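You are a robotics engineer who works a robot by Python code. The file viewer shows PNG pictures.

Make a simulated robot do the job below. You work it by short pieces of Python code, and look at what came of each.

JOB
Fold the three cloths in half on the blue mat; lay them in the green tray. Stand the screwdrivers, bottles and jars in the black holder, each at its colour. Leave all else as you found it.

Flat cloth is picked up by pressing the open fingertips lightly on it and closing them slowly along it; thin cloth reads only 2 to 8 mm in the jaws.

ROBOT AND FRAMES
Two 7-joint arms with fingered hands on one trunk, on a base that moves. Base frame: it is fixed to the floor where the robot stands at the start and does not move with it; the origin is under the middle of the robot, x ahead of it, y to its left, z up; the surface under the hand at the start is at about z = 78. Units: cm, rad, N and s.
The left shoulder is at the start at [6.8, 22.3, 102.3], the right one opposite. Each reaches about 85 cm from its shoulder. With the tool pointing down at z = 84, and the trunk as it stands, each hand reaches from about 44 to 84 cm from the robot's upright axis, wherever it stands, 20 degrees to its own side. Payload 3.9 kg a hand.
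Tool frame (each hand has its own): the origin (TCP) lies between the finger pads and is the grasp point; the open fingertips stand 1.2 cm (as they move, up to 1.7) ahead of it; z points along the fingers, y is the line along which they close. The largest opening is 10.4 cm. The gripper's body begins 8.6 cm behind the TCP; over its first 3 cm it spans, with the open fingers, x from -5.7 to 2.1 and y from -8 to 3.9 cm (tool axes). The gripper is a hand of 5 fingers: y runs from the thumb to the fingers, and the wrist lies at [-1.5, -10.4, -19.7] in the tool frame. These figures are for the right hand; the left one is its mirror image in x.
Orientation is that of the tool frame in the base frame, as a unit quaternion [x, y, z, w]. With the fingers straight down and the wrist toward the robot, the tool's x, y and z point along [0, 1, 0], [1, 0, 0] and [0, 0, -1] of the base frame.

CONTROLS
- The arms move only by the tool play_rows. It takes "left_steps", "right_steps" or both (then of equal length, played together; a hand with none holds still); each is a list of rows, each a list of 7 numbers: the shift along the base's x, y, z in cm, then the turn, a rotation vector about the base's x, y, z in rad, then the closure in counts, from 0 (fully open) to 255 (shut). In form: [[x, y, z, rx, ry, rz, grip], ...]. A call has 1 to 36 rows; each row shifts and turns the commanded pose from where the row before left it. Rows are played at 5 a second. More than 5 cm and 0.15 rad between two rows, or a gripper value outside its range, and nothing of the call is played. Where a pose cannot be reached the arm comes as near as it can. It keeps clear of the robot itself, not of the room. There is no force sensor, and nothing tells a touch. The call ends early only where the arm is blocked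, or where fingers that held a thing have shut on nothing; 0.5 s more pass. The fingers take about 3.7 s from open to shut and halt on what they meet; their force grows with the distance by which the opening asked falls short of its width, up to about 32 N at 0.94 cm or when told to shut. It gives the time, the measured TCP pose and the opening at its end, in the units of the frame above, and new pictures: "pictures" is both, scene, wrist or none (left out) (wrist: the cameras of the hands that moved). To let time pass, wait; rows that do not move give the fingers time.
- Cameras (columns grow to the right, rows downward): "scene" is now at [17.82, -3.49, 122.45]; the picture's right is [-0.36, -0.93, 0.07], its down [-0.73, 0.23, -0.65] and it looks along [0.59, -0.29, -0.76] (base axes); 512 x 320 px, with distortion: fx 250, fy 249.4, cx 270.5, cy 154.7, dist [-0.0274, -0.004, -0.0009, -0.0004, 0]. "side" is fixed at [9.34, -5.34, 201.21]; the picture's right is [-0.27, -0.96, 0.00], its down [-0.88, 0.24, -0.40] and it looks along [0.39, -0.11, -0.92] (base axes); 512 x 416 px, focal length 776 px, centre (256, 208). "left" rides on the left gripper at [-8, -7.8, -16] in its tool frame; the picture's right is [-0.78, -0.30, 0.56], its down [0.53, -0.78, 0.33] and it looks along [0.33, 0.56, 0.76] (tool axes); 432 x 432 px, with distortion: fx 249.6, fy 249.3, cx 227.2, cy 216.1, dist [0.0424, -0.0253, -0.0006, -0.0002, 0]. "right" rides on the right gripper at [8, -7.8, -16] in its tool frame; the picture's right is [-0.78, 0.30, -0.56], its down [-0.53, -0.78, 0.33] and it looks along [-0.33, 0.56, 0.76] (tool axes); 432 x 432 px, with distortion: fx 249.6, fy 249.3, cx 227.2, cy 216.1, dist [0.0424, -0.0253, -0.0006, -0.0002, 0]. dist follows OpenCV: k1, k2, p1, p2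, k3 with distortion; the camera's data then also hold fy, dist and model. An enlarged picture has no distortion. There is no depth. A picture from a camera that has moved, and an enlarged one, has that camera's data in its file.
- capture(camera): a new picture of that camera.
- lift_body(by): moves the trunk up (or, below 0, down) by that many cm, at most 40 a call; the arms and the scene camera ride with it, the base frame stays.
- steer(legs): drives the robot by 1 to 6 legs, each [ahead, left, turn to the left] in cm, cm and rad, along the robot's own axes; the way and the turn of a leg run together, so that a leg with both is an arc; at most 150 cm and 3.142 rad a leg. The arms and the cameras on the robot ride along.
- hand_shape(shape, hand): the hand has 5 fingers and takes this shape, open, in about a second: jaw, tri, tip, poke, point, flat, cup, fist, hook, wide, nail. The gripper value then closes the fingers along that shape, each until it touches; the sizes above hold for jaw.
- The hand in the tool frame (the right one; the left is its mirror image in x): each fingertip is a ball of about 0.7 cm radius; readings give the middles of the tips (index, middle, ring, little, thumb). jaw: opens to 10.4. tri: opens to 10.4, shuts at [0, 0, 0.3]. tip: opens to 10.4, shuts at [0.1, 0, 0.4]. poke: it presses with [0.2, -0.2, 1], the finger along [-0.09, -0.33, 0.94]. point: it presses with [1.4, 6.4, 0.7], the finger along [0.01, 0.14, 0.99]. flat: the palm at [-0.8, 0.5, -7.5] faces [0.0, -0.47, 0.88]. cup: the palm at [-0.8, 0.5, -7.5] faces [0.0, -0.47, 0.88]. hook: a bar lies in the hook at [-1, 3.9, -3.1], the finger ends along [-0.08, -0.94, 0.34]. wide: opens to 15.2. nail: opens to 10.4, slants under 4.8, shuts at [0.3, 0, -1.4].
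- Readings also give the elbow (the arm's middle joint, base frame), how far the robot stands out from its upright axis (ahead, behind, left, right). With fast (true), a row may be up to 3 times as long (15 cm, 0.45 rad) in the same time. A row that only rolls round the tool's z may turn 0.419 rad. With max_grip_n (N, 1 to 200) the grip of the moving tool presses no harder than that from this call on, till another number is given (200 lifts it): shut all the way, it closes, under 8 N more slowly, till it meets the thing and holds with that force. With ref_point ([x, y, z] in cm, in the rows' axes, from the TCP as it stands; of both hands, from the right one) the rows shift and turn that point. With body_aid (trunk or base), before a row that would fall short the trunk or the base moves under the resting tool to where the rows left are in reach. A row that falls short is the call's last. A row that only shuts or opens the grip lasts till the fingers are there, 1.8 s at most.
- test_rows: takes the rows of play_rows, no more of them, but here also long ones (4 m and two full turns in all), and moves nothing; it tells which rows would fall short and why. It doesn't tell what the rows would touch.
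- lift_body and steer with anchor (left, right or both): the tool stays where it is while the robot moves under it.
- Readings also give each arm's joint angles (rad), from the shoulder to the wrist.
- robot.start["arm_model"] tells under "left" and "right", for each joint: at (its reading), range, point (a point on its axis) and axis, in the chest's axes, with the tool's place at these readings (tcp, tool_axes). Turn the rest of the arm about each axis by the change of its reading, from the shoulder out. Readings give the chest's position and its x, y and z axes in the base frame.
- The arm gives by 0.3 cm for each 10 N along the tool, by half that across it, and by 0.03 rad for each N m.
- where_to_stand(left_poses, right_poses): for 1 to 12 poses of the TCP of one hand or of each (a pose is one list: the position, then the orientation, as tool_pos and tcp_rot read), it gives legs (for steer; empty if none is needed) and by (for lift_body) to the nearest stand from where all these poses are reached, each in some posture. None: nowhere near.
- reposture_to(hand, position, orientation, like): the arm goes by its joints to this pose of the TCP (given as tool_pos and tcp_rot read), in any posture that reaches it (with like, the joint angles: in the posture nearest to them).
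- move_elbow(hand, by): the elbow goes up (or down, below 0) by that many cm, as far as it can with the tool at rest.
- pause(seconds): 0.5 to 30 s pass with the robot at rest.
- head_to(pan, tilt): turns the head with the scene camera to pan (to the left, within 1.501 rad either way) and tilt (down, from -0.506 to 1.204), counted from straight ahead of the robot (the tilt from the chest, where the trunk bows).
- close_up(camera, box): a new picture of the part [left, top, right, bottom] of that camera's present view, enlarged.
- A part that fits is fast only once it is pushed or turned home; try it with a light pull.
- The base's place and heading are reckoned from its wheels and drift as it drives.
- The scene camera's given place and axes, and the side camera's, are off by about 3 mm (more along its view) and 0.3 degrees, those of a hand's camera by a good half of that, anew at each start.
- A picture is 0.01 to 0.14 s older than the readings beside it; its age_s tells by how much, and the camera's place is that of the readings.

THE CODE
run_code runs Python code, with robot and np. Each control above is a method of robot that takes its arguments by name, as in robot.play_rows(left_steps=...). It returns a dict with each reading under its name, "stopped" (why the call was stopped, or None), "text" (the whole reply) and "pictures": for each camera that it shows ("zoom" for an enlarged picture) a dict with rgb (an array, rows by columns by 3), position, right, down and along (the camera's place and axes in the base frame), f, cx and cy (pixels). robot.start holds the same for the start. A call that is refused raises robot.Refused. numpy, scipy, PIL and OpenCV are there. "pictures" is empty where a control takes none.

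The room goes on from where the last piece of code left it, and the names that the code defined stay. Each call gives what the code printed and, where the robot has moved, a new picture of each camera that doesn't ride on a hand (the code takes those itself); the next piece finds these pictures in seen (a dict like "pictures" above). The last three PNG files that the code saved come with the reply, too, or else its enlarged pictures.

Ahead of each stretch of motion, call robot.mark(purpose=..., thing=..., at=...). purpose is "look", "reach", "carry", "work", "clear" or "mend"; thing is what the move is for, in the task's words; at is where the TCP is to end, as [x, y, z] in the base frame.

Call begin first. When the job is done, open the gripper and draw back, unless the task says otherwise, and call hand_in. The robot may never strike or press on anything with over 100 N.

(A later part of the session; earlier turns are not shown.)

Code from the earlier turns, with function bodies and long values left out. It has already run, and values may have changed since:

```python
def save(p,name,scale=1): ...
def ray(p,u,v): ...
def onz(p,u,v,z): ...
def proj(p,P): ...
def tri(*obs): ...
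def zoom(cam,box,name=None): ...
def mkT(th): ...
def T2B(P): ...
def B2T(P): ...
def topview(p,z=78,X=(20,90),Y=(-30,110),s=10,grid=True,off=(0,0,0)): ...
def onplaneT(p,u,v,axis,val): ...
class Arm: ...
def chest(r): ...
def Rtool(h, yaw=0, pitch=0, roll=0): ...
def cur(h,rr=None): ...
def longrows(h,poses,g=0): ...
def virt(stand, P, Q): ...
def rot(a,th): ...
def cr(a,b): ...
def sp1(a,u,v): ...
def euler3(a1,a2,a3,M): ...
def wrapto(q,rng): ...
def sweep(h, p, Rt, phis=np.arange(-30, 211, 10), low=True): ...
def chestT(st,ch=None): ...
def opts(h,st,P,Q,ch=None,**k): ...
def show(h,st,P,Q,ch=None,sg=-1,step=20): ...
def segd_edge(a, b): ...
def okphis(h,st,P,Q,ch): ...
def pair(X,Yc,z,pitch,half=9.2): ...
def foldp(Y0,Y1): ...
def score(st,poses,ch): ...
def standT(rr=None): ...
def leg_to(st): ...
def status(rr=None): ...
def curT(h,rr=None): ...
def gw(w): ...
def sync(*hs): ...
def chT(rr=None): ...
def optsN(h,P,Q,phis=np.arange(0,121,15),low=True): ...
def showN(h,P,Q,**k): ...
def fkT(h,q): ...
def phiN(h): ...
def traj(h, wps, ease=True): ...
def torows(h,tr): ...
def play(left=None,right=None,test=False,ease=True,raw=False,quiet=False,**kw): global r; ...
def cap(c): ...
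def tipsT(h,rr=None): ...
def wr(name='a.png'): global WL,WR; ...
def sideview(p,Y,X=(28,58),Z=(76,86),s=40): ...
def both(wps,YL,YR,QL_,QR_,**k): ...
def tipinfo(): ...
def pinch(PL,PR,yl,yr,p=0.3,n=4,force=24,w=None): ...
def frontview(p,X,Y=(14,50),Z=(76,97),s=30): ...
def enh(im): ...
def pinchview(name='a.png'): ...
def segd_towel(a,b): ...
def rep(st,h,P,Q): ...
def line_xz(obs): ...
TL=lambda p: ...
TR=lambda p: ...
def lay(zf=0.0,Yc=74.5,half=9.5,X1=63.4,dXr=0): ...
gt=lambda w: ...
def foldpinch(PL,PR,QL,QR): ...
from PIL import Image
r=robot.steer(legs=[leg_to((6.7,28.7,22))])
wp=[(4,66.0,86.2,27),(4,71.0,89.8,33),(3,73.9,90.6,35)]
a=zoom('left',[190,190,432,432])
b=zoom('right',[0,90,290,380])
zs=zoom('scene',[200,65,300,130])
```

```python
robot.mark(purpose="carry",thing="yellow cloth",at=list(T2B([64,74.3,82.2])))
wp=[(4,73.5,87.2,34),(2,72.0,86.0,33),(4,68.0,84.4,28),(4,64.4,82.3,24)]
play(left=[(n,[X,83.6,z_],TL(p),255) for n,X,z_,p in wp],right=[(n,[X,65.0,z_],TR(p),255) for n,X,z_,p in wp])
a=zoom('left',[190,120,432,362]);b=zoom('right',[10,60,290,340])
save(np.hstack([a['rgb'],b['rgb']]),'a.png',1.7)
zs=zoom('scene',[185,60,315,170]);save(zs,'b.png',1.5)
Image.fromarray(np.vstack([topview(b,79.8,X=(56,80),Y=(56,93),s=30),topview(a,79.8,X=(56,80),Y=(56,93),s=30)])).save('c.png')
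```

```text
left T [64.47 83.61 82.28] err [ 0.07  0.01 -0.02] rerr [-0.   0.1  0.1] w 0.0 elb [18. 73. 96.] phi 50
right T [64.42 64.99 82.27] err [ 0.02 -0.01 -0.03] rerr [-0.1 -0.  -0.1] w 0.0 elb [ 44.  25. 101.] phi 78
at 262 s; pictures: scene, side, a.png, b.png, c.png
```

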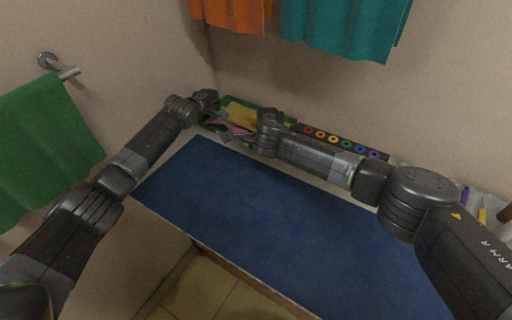

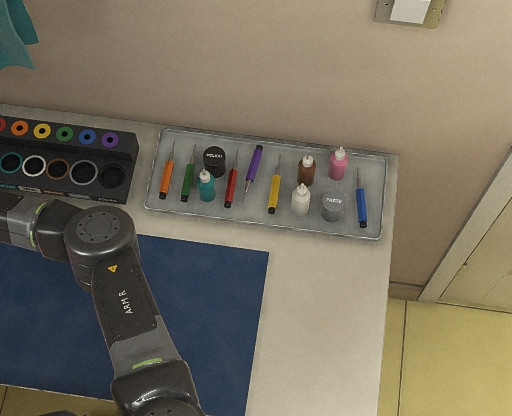

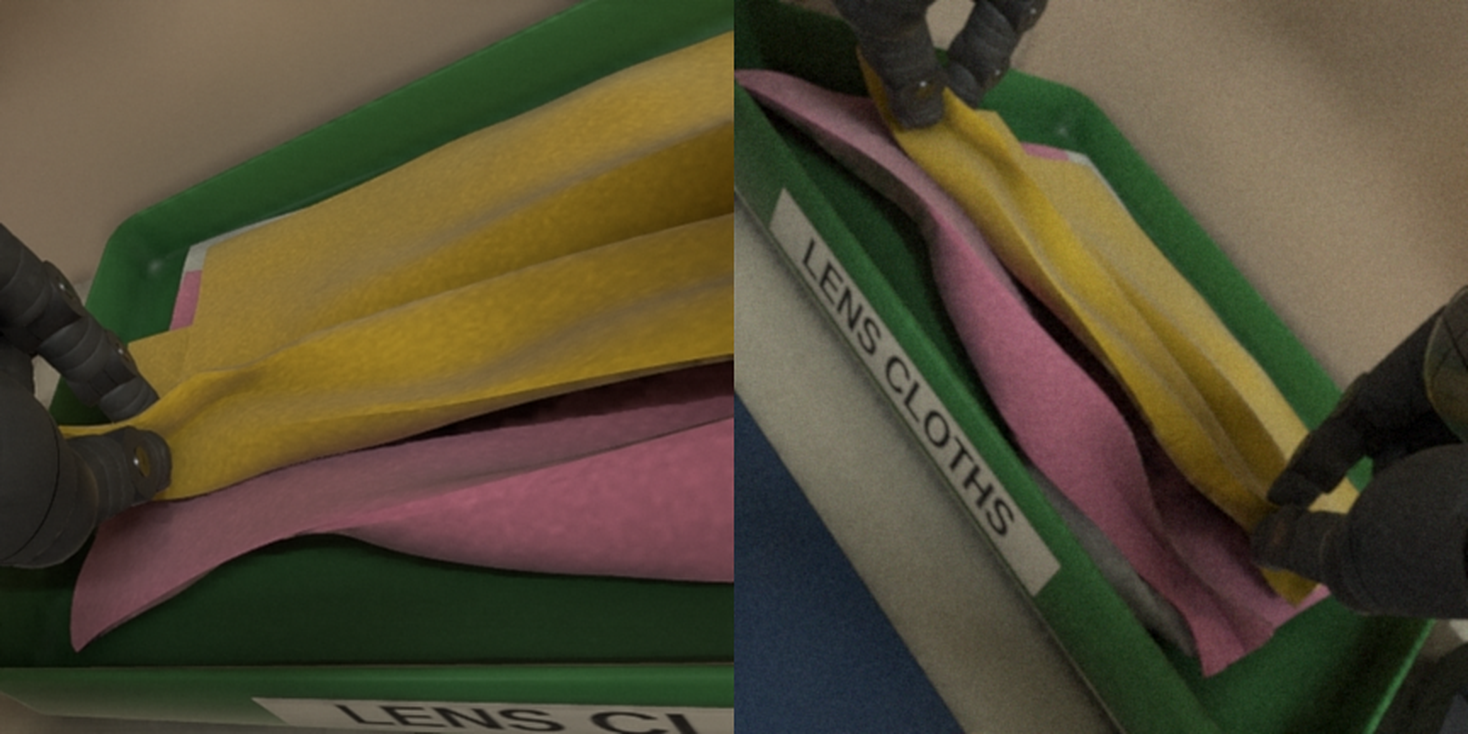

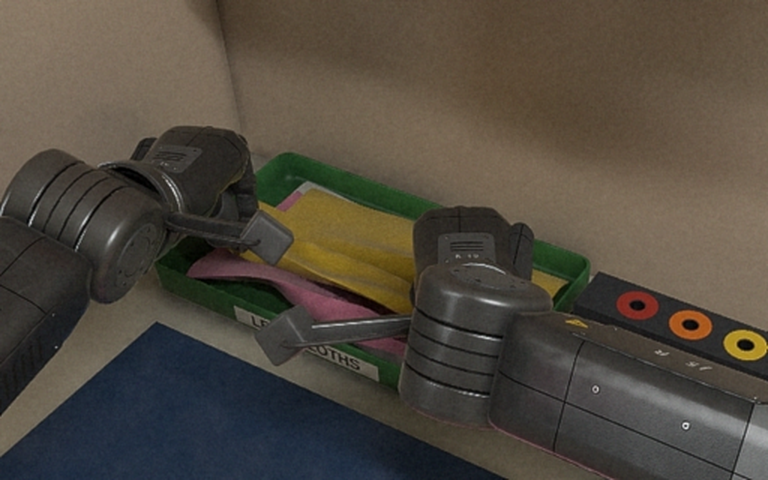

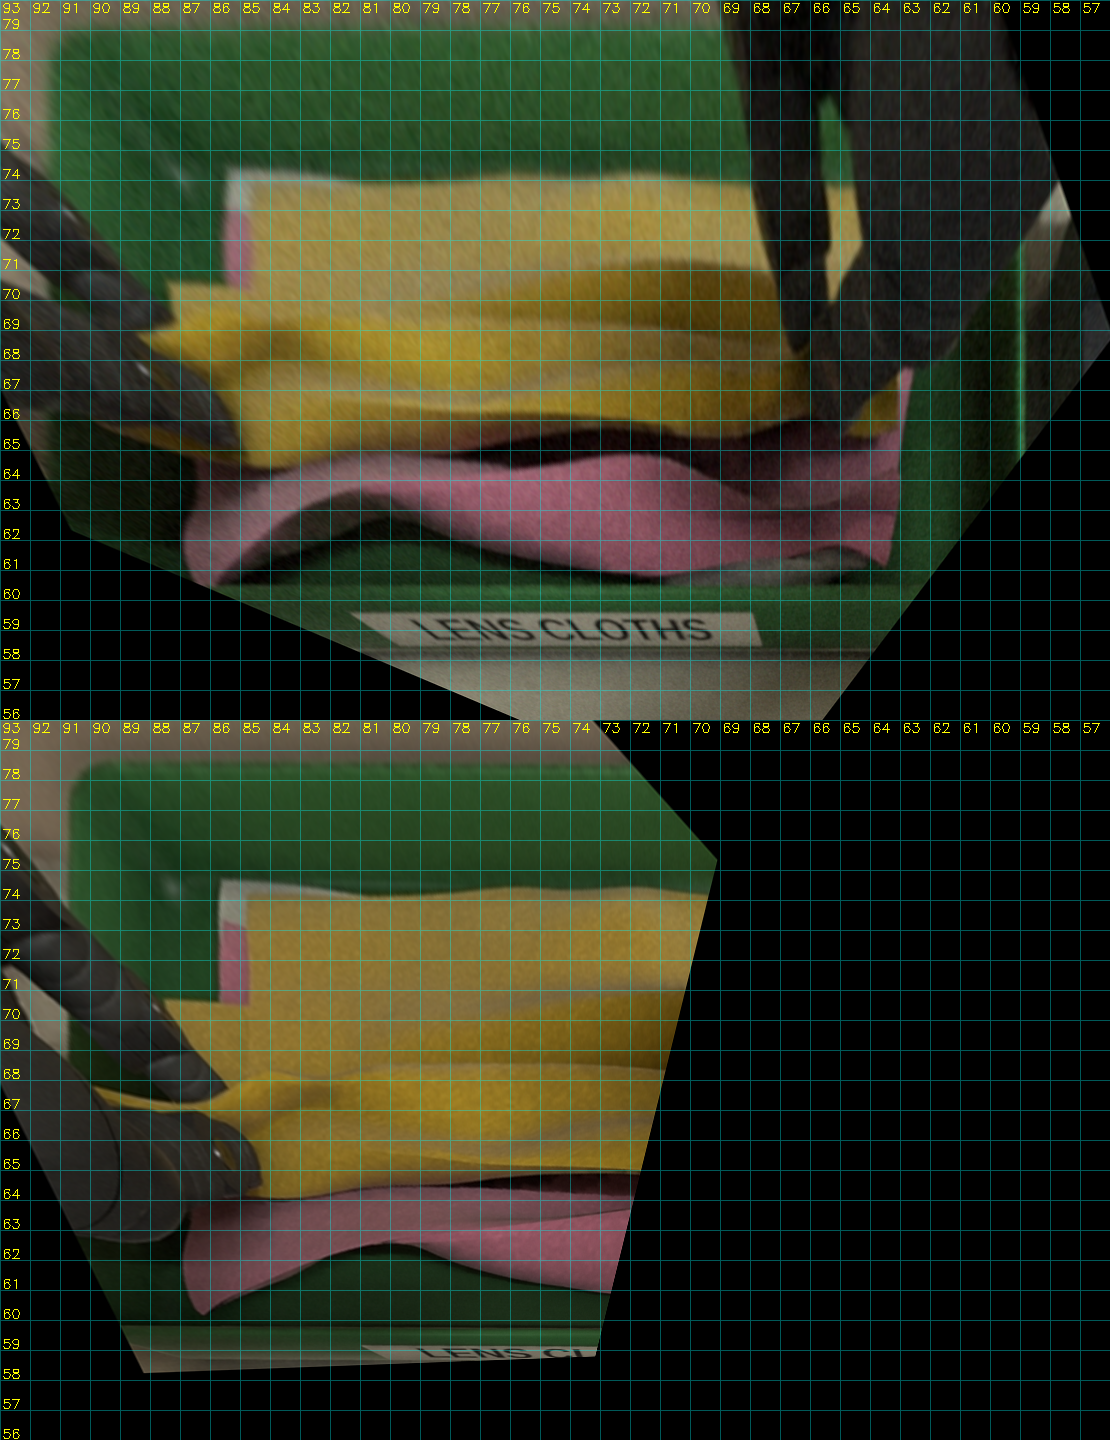

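```python
play(left=[(4,[63.0,83.9,82.8],TL(20),255)],right=[(4,[63.0,65.0,82.4],TR(20),255)])
a=zoom('left',[190,120,432,362]);b=zoom('right',[10,60,290,340])
save(np.hstack([a['rgb'],b['rgb']]),'a.png',1.7)
Image.fromarray(np.vstack([topview(b,79.8,X=(56,80),Y=(56,93),s=30),topview(a,79.8,X=(56,80),Y=(56,93),s=30)])).save('c.png')
```

```text
left T [63.03 83.89 82.72] err [ 0.03 -0.01 -0.08] rerr [ 0.1 -0.1  0. ] w 0.0 elb [17. 74. 96.] phi 50
right T [63.   64.99 82.33] err [-0.   -0.01 -0.07] rerr [-0.   0.2 -0.1] w 0.0 elb [ 44.  25. 102.] phi 76
at 263 s; pictures: scene, side, a.png, c.png
```

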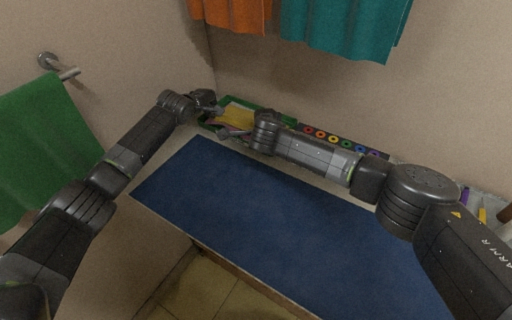

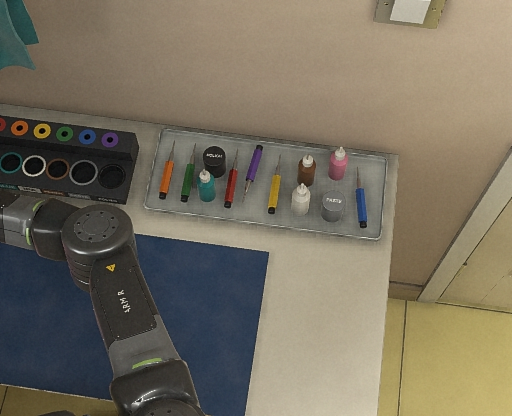

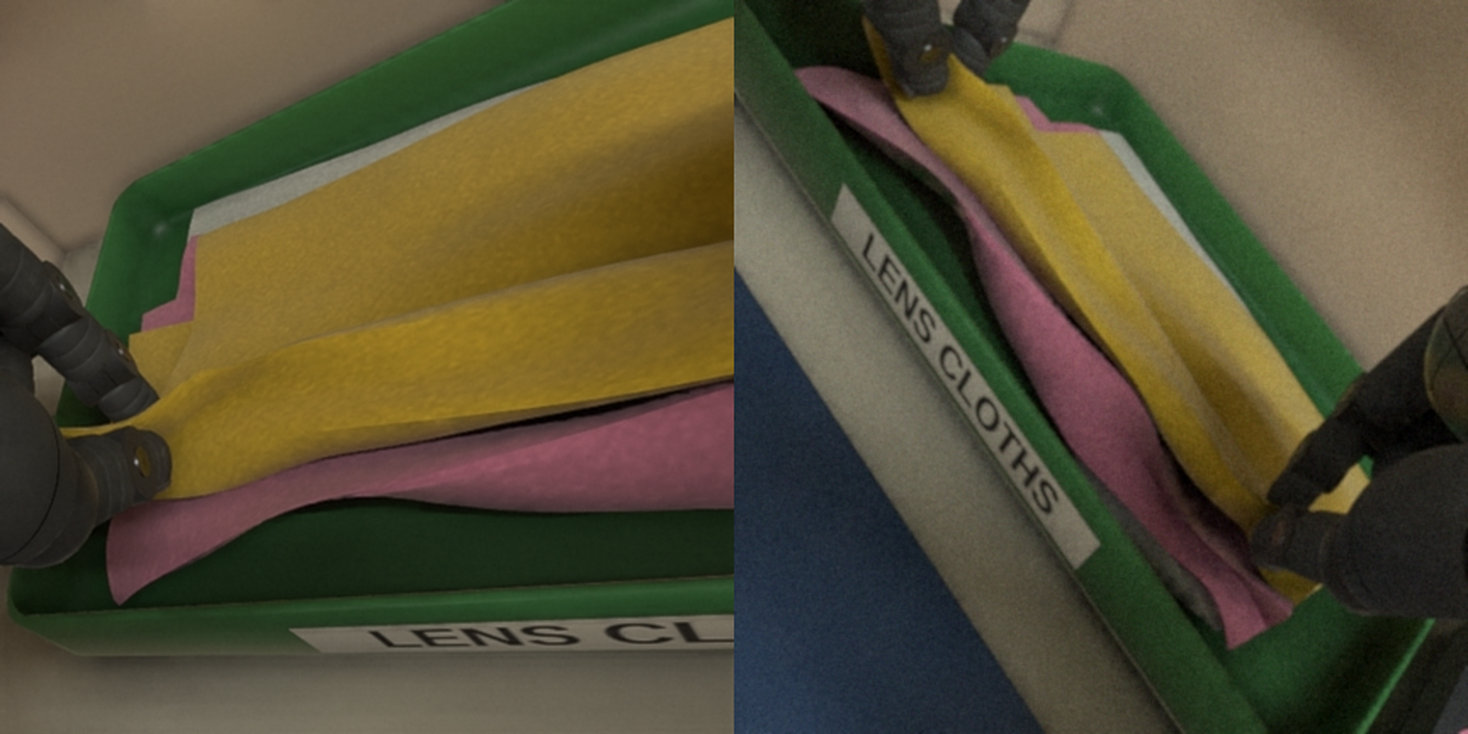

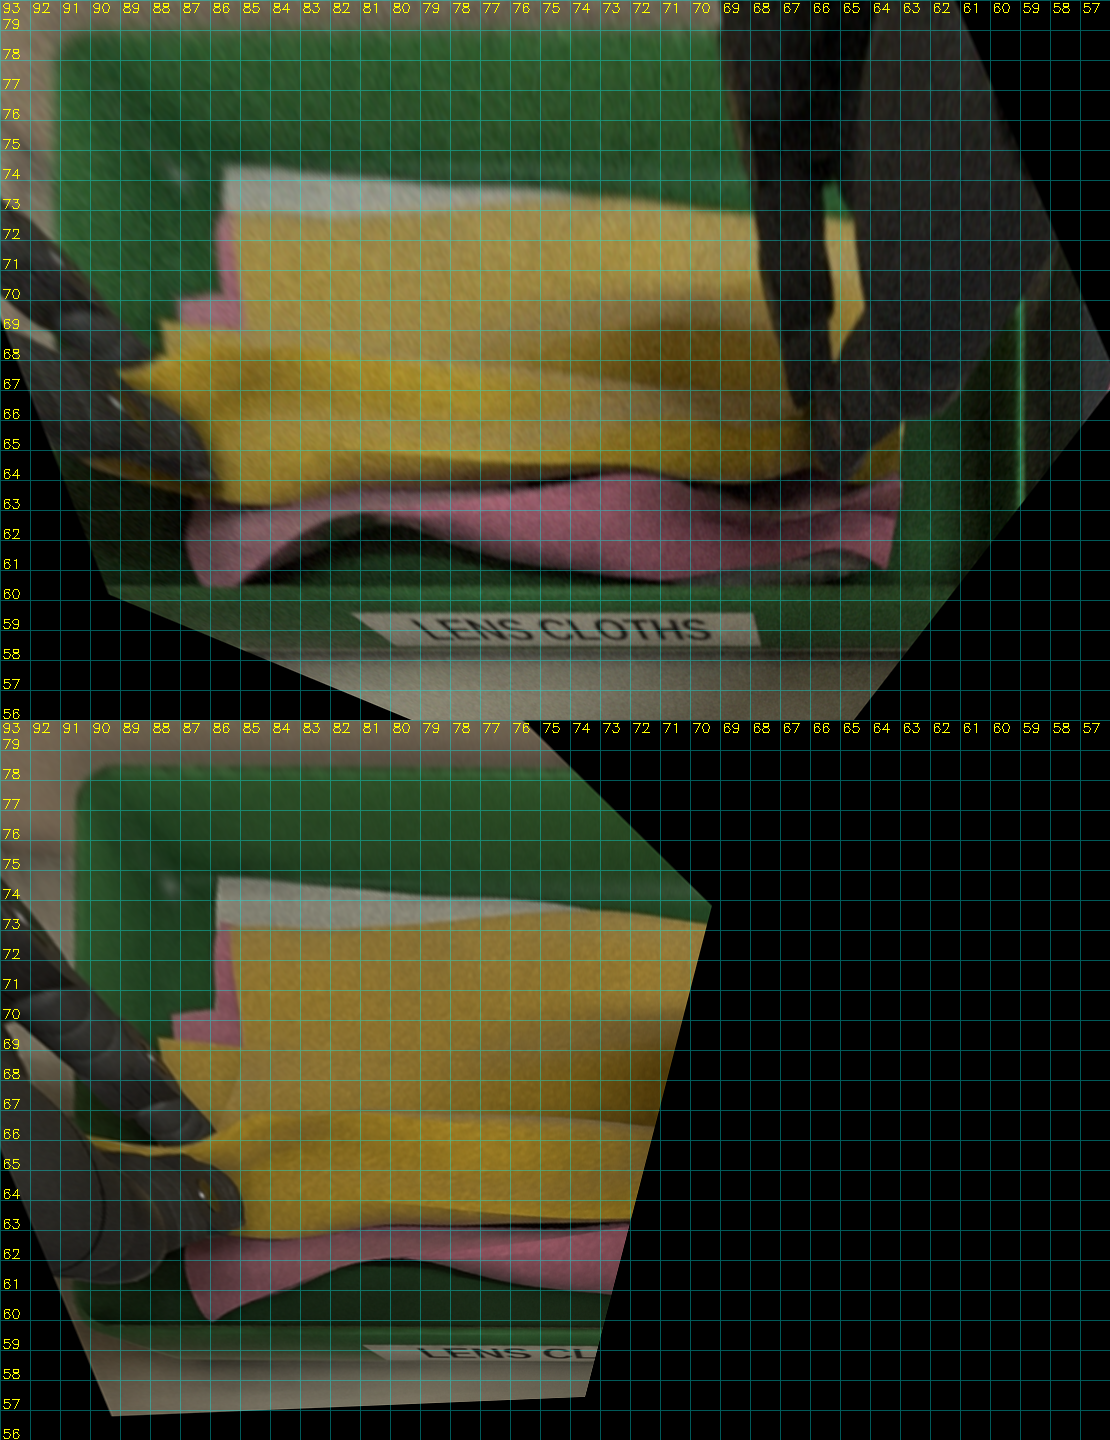

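```python
robot.mark(purpose="clear",thing="yellow cloth",at=list(T2B([58.5,71.5,88.5])))
play(left=[(2,[62.9,83.8,82.1],TL(18),255),(1,None,None,gt(2.4)),(2,None,None,gt(2.4))],right=[(2,[62.9,65.0,81.8],TR(18),255),(1,None,None,gt(2.4)),(2,None,None,gt(2.4))],ease=False)
if r['stopped']: sync()
pinchview('b.png')
play(left=[(3,[62.0,83.6,85],TL(16),gt(2.4)),(4,[60,82,88.5],TL(14),gt(2.4))],right=[(3,[62.0,64.6,85],TR(16),gt(2.4)),(4,[56,57,88.5],TR(14),gt(2.4))])
a=zoom('left',[190,140,432,382]);b=zoom('right',[10,10,290,290])
save(np.hstack([a['rgb'],b['rgb']]),'a.png',1.7)
Image.fromarray(np.vstack([topview(b,79.8,X=(56,80),Y=(56,93),s=30),topview(a,79.8,X=(56,80),Y=(56,93),s=30)])).save('c.png')
```

```text
left T [62.93 83.83 82.1 ] err [0.03 0.03 0.  ] rerr [-0.  -0.3  0. ] w 2.77 elb [17. 74. 97.] phi 50
right T [62.92 64.99 81.74] err [ 0.02 -0.01 -0.06] rerr [ 0.3 -0.2 -0.1] w 2.81 elb [ 44.  25. 102.] phi 76
left T [60.05 81.92 88.54] err [ 0.05 -0.08  0.04] rerr [-0.3  0.1  0. ] w 2.77 elb [16. 76. 98.] phi 52
right T [56.   57.   88.51] err [-0.   -0.    0.01] rerr [ 0.2 -0.1 -0.1] w 2.81 elb [ 49.  18. 104.] phi 80
at 268 s; pictures: scene, side, b.png, a.png, c.png
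```

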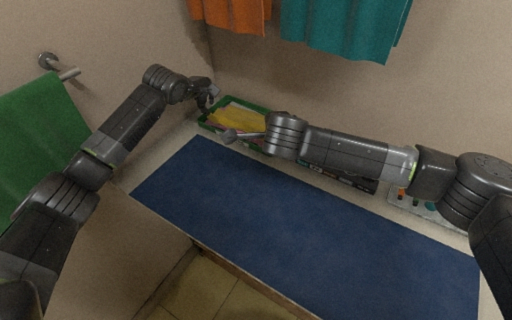

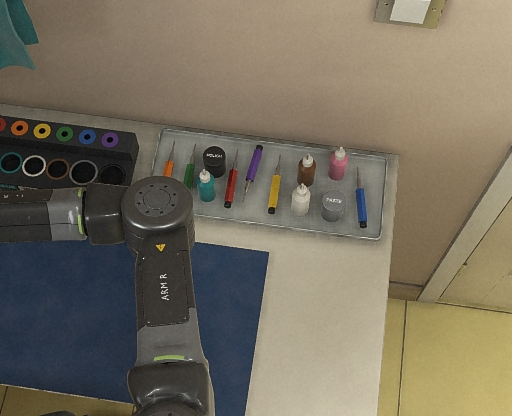

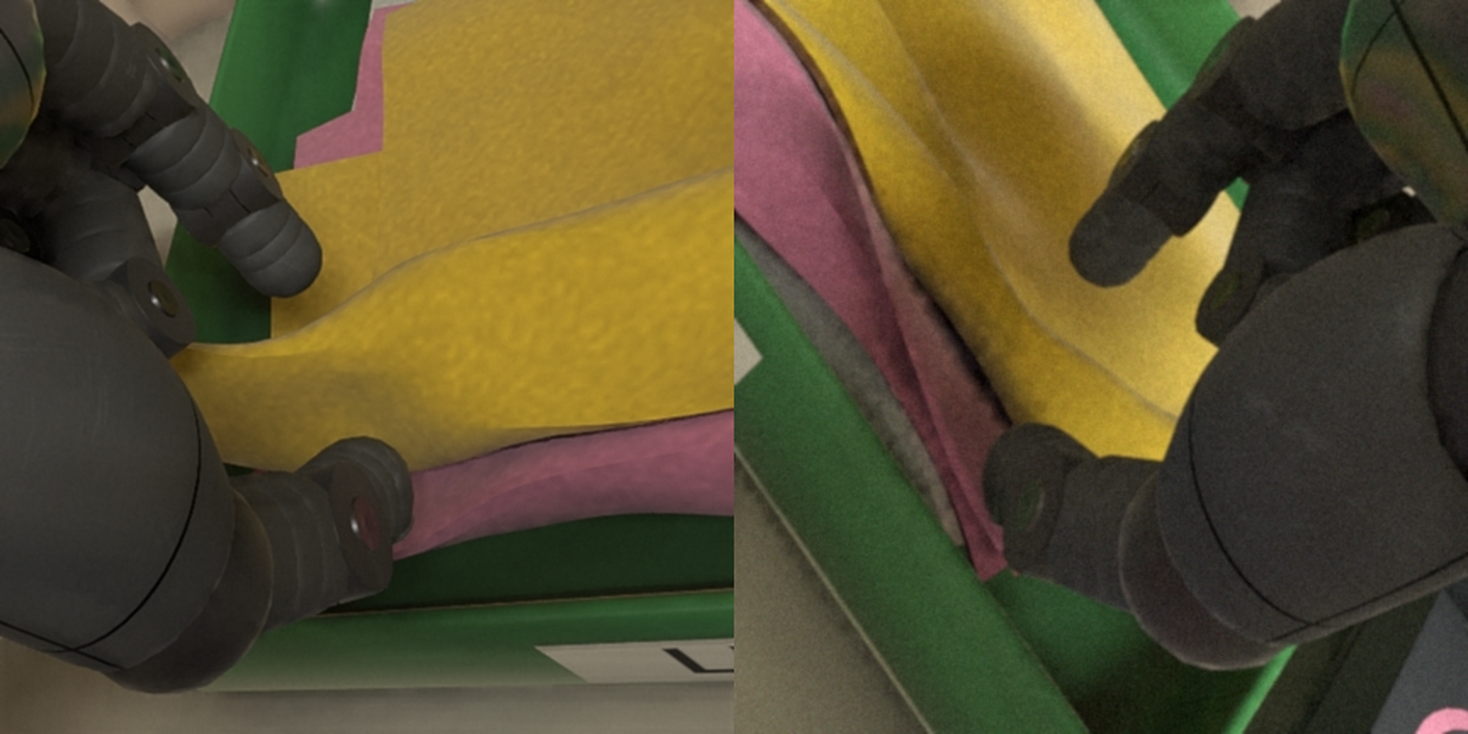

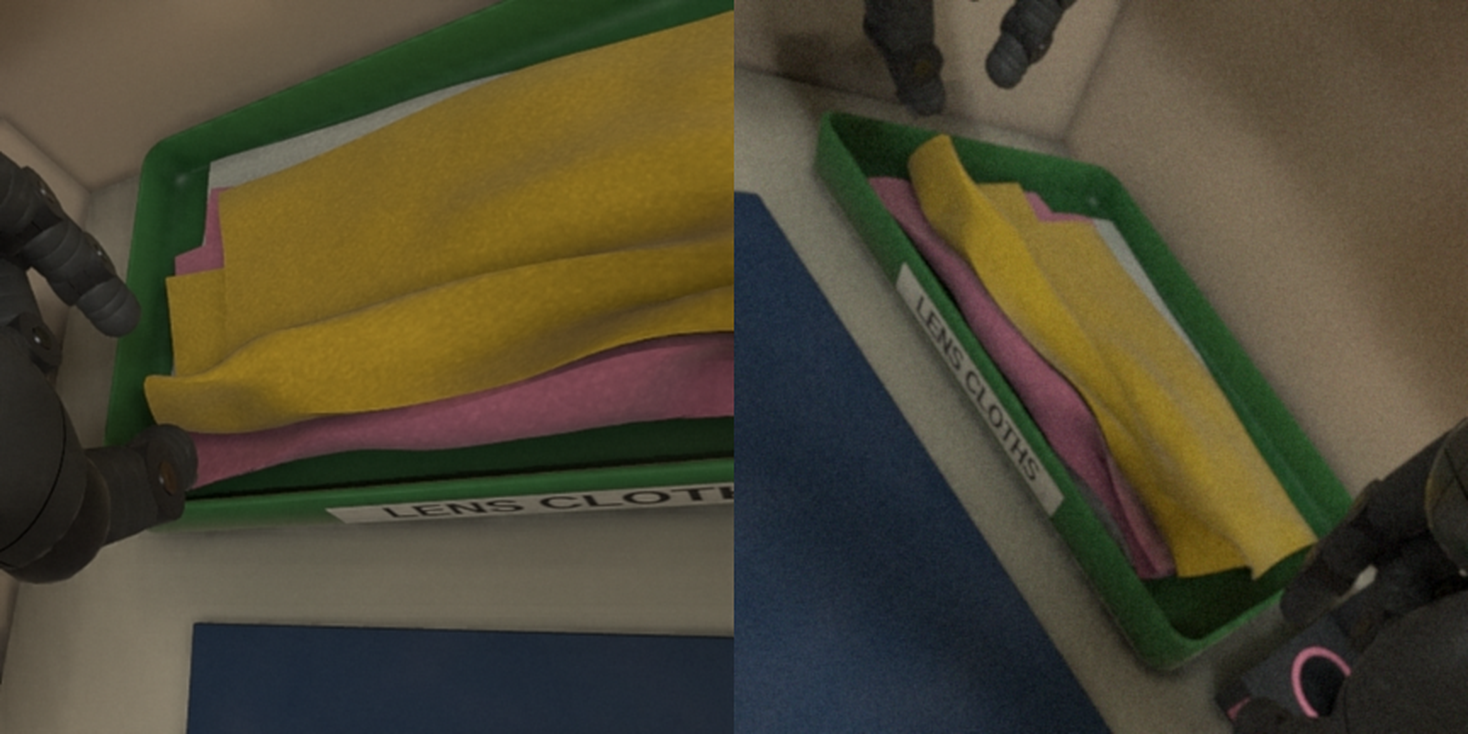

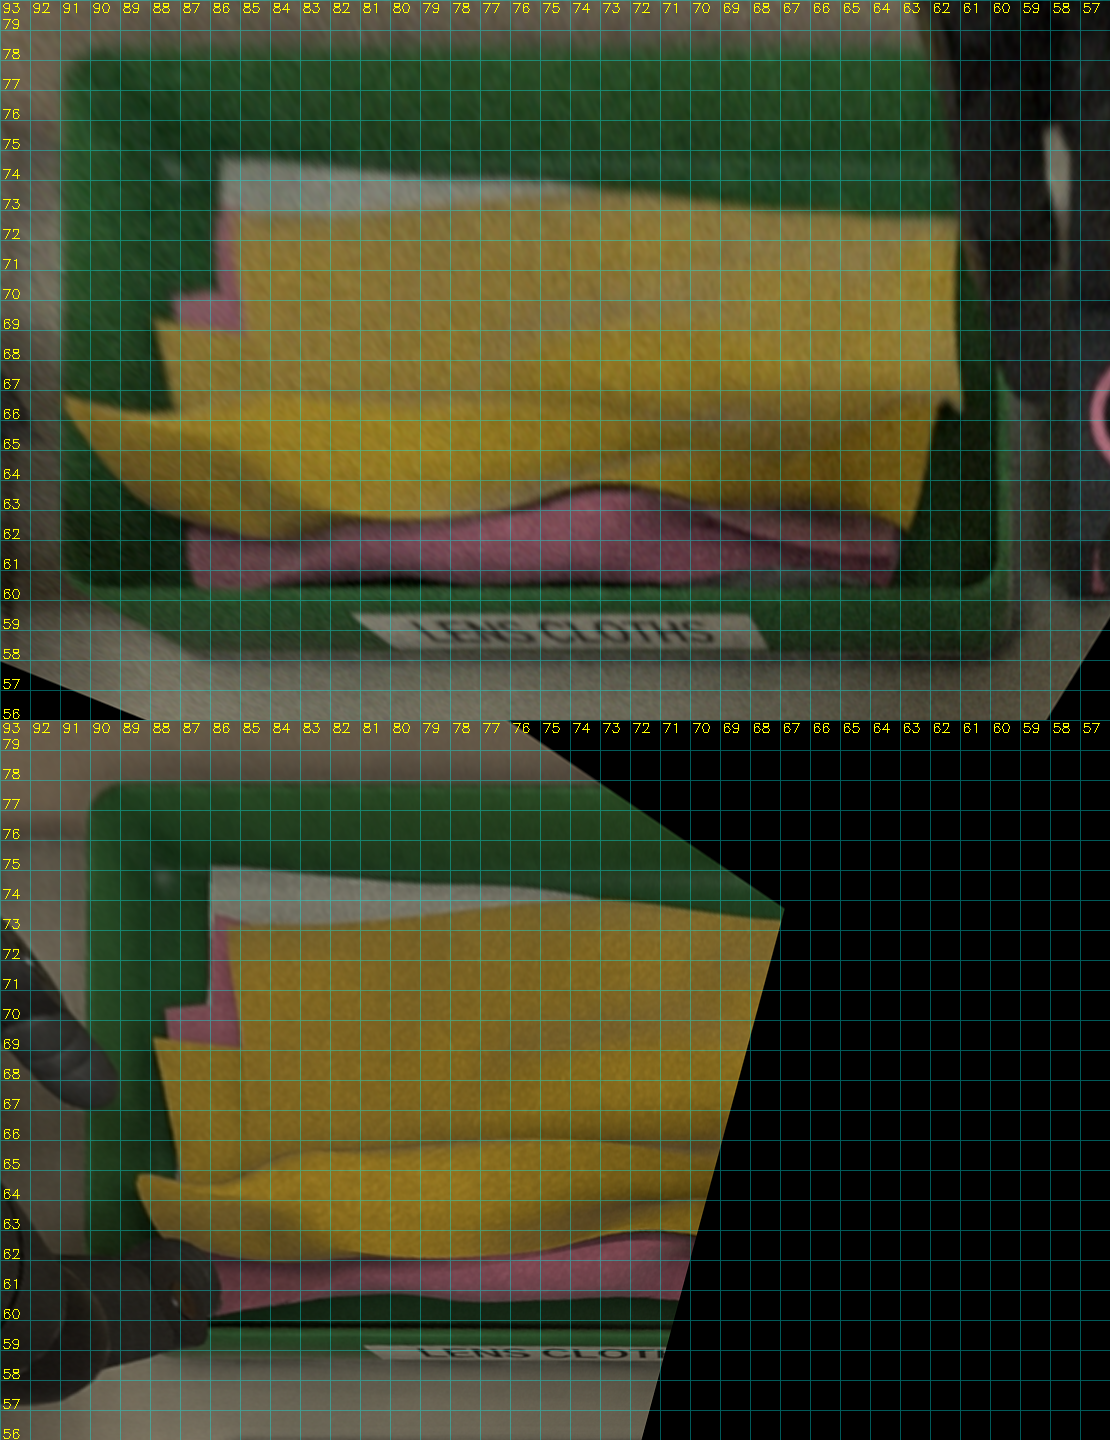

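```python
print(B2T(tri((a,150/1.7,378/1.7),(b,(945-734)/1.7,136/1.7))[0]))
robot.mark(purpose="work",thing="yellow cloth",at=list(T2B([66.8,84.0,80.85])))
Q=Rtool('left',25,20,0)
play(left=[(6,[69.8,82.0,85.0],Q,gt(0.4)),(4,[70.1,82.2,80.8],Q,gt(0.4)),(4,[68.4,83.2,80.8],Q,gt(0.4))])
tipinfo()
a=zoom('left',[190,140,432,382]);b=zoom('right',[10,10,290,290])
save(np.hstack([a['rgb'],b['rgb']]),'a.png',1.7)
Image.fromarray(np.vstack([topview(b,79.6,X=(56,80),Y=(56,93),s=30),topview(a,79.6,X=(56,80),Y=(56,93),s=30)])).save('c.png')
```

```text
[62.67 85.37 83.4 ]
left T [68.51 83.2  80.8 ] err [ 0.11 -0.    0.  ] rerr [0.1 0.2 0.1] w 0.46 elb [23. 70. 98.] phi 46
left [[-0.14, 0.91, 0.33], [0.9, -0.41, -4.67], [0.04, -1.0, 0.28]] zb [80.1  84.36 79.4 ]
right [[0.0, 2.01, 0.41], [-0.92, -0.36, -4.84], [0.06, -2.06, 0.23]] zb [87.91 92.41 86.98]
at 271 s; pictures: scene, side, a.png, c.png
```

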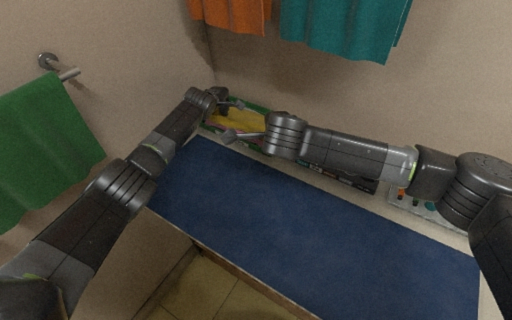

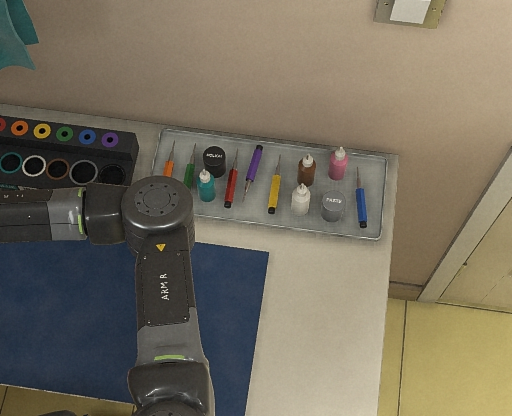

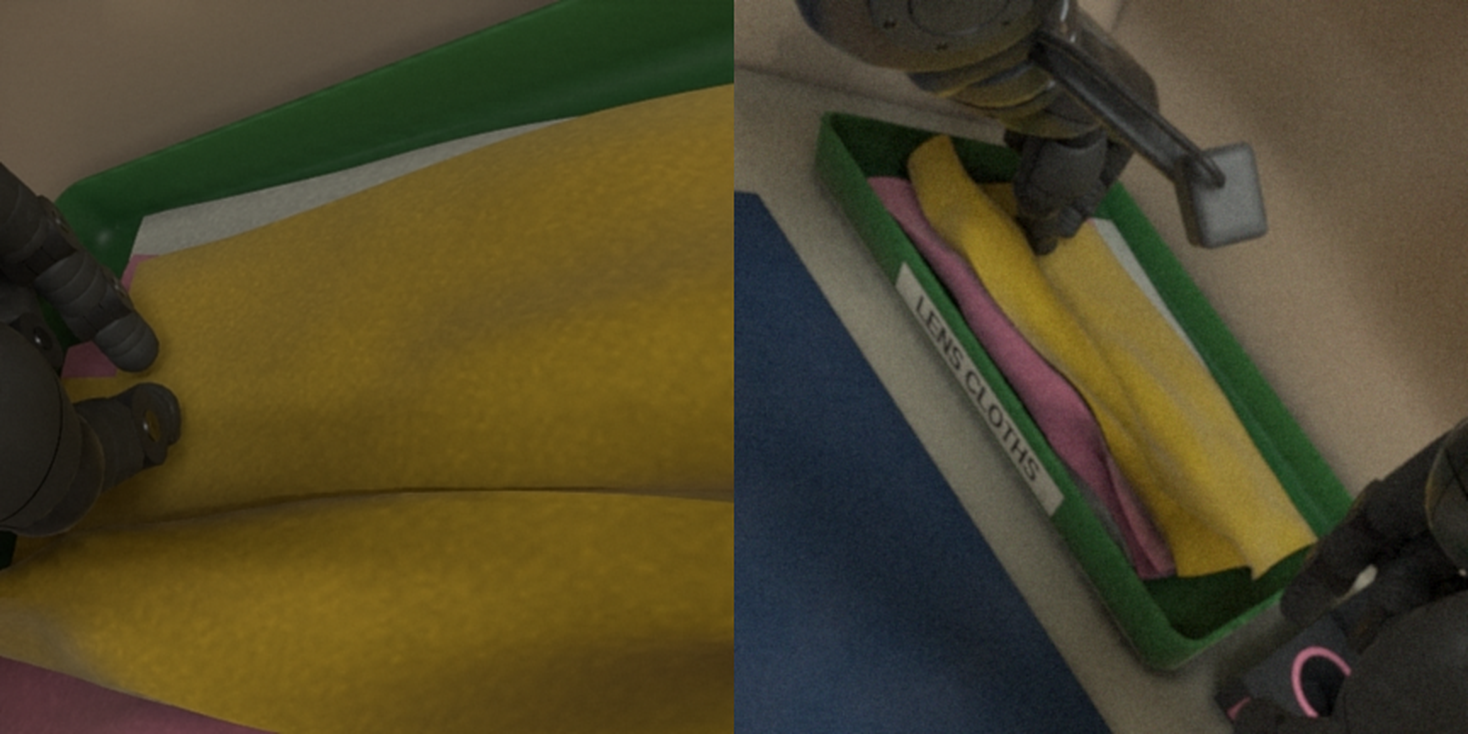

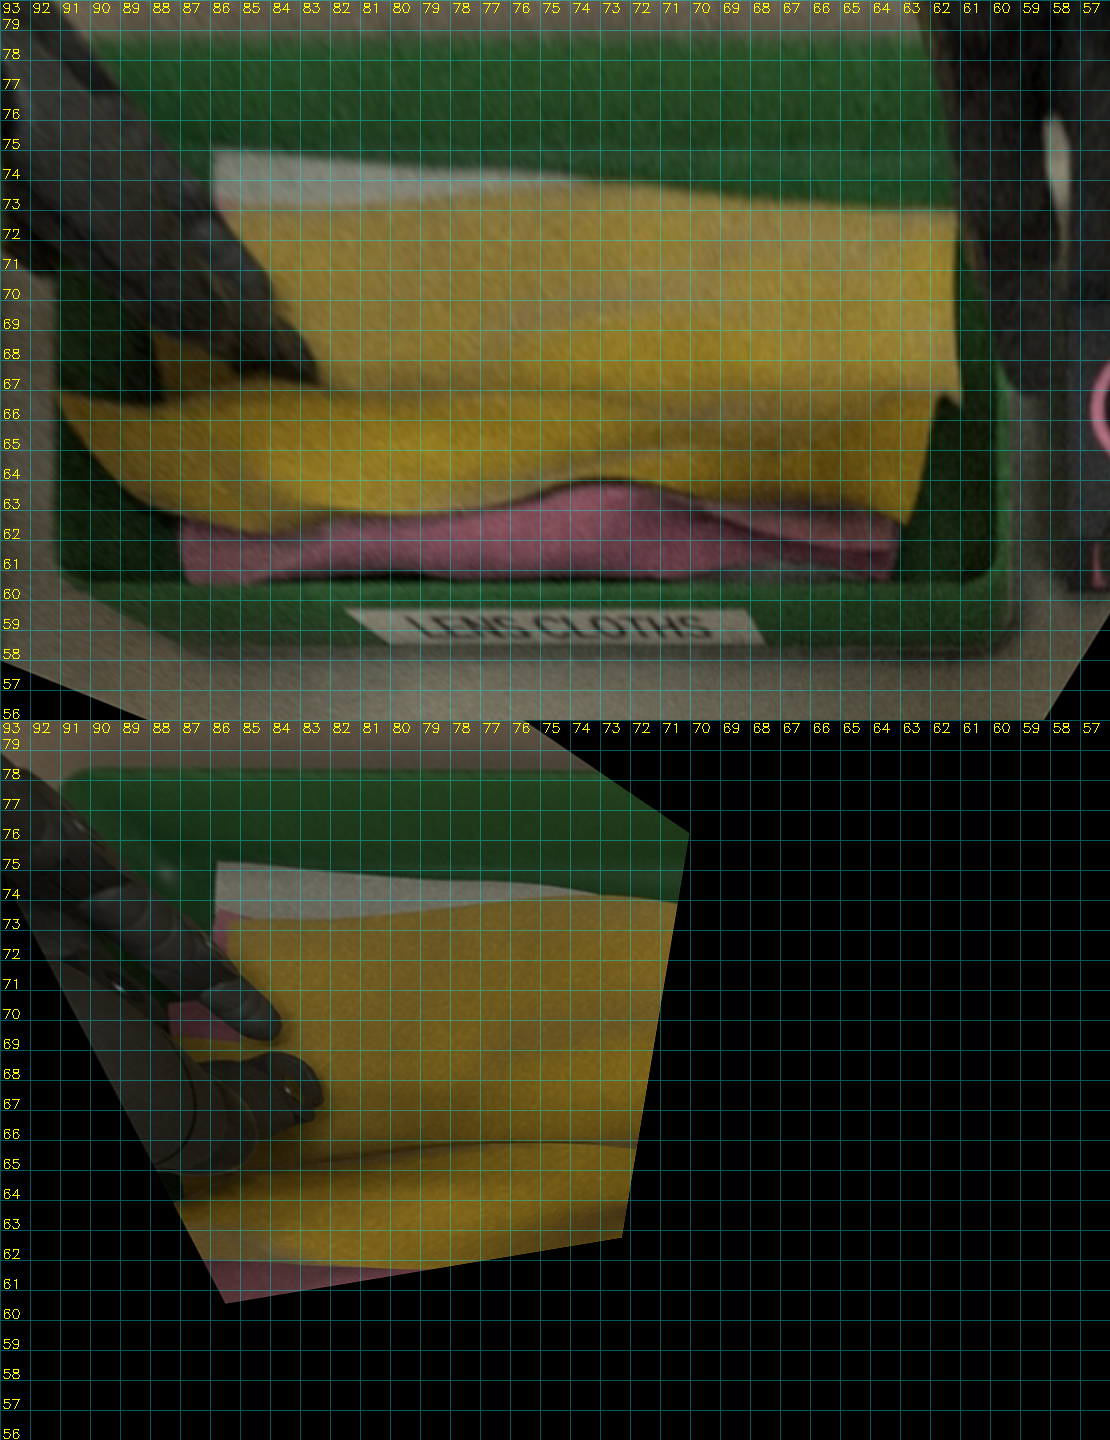

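```python
play(left=[(2,[68.4,83.2,80.55],Q,None),(4,[66.6,84.0,80.55],Q,None)])
tipinfo()
a=zoom('left',[190,140,432,382]);b=zoom('right',[10,10,290,290])
save(np.hstack([a['rgb'],b['rgb']]),'a.png',1.7)
Image.fromarray(np.vstack([topview(b,79.6,X=(56,80),Y=(56,93),s=30),topview(a,79.6,X=(56,80),Y=(56,93),s=30)])).save('c.png')
```

```text
left T [66.7  84.   80.65] err [0.1 0.  0.1] rerr [0.2 0.  0.2] w 0.46 elb [22. 71. 97.] phi 46
left [[-0.14, 0.91, 0.33], [0.9, -0.41, -4.67], [0.04, -1.0, 0.28]] zb [79.95 84.2  79.24]
right [[0.0, 2.01, 0.41], [-0.92, -0.36, -4.84], [0.06, -2.06, 0.23]] zb [87.91 92.41 86.98]
at 273 s; pictures: scene, side, a.png, c.png
```

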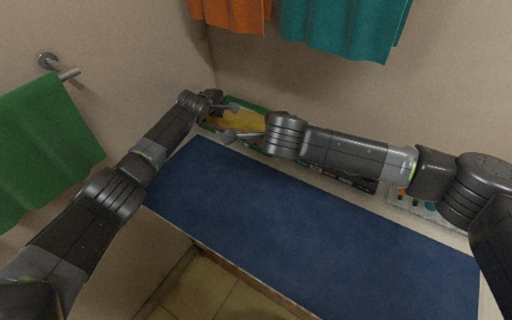

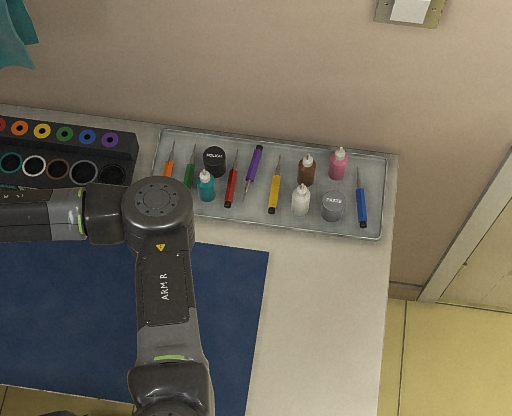

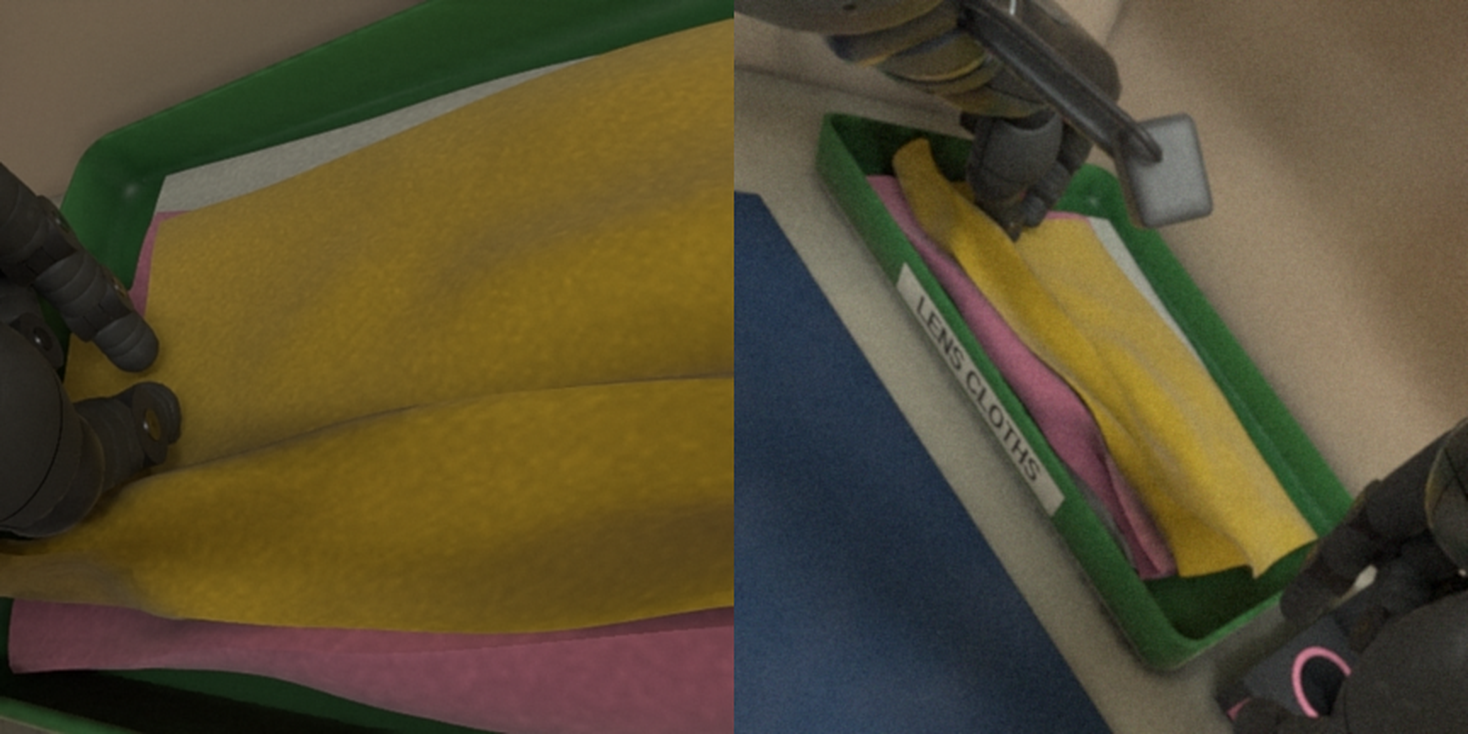

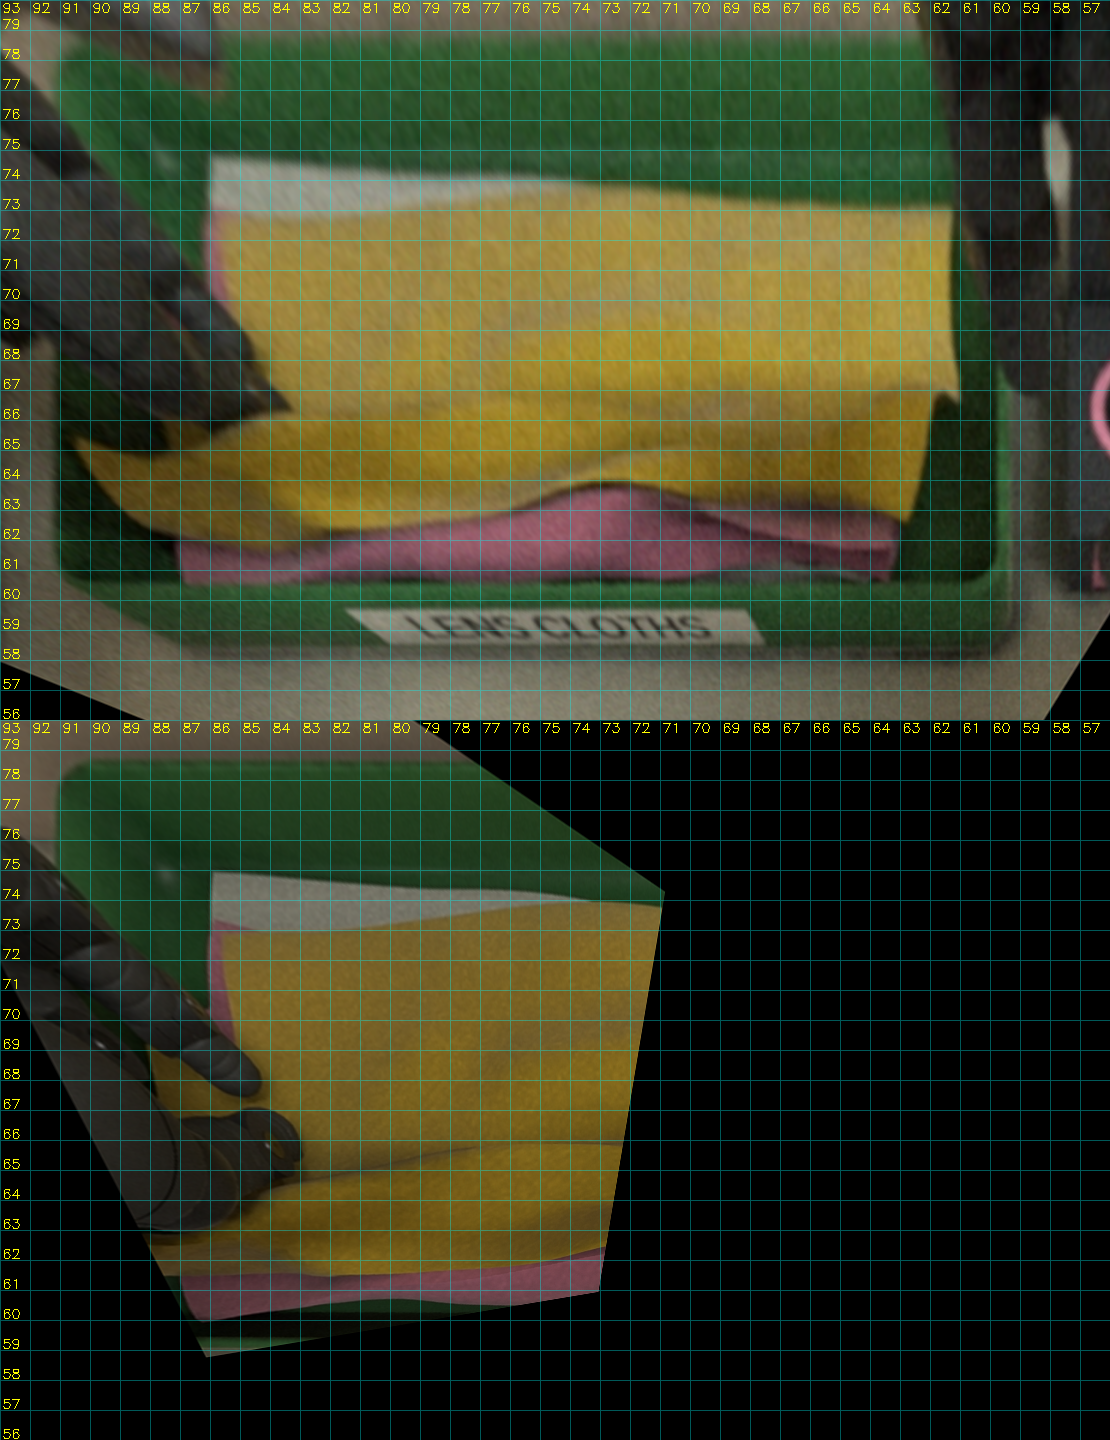

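```python
robot.mark(purpose="work",thing="yellow cloth",at=list(T2B([71.0,86.4,80.3])))
Q=Rtool('left',25,27,0)
play(left=[(2,[67.3,85.3,81.6],Rtool('left',25,23,0),None),(2,[67.9,86.9,81.3],Q,None),(2,[68.0,86.9,80.3],Q,None),(4,[69.9,86.6,80.3],Q,None)])
tipinfo()
a=zoom('left',[190,140,432,382]);b=zoom('right',[10,10,290,290])
save(np.hstack([a['rgb'],b['rgb']]),'a.png',1.7)
Image.fromarray(np.vstack([topview(b,79.3,X=(56,80),Y=(56,93),s=30),topview(a,79.3,X=(56,80),Y=(56,93),s=30)])).save('c.png')
```

```text
left T [70.08 86.64 80.48] err [0.18 0.04 0.18] rerr [0.1 0.1 0.1] w 0.4 elb [ 26.  68. 100.] phi 46
left [[-0.14, 0.91, 0.33], [0.9, -0.41, -4.67], [0.0, -0.93, 0.25]] zb [79.9  83.76 79.04]
right [[0.0, 2.01, 0.41], [-0.92, -0.36, -4.84], [0.06, -2.06, 0.23]] zb [87.91 92.41 86.98]
at 275 s; pictures: scene, side, a.png, c.png
```

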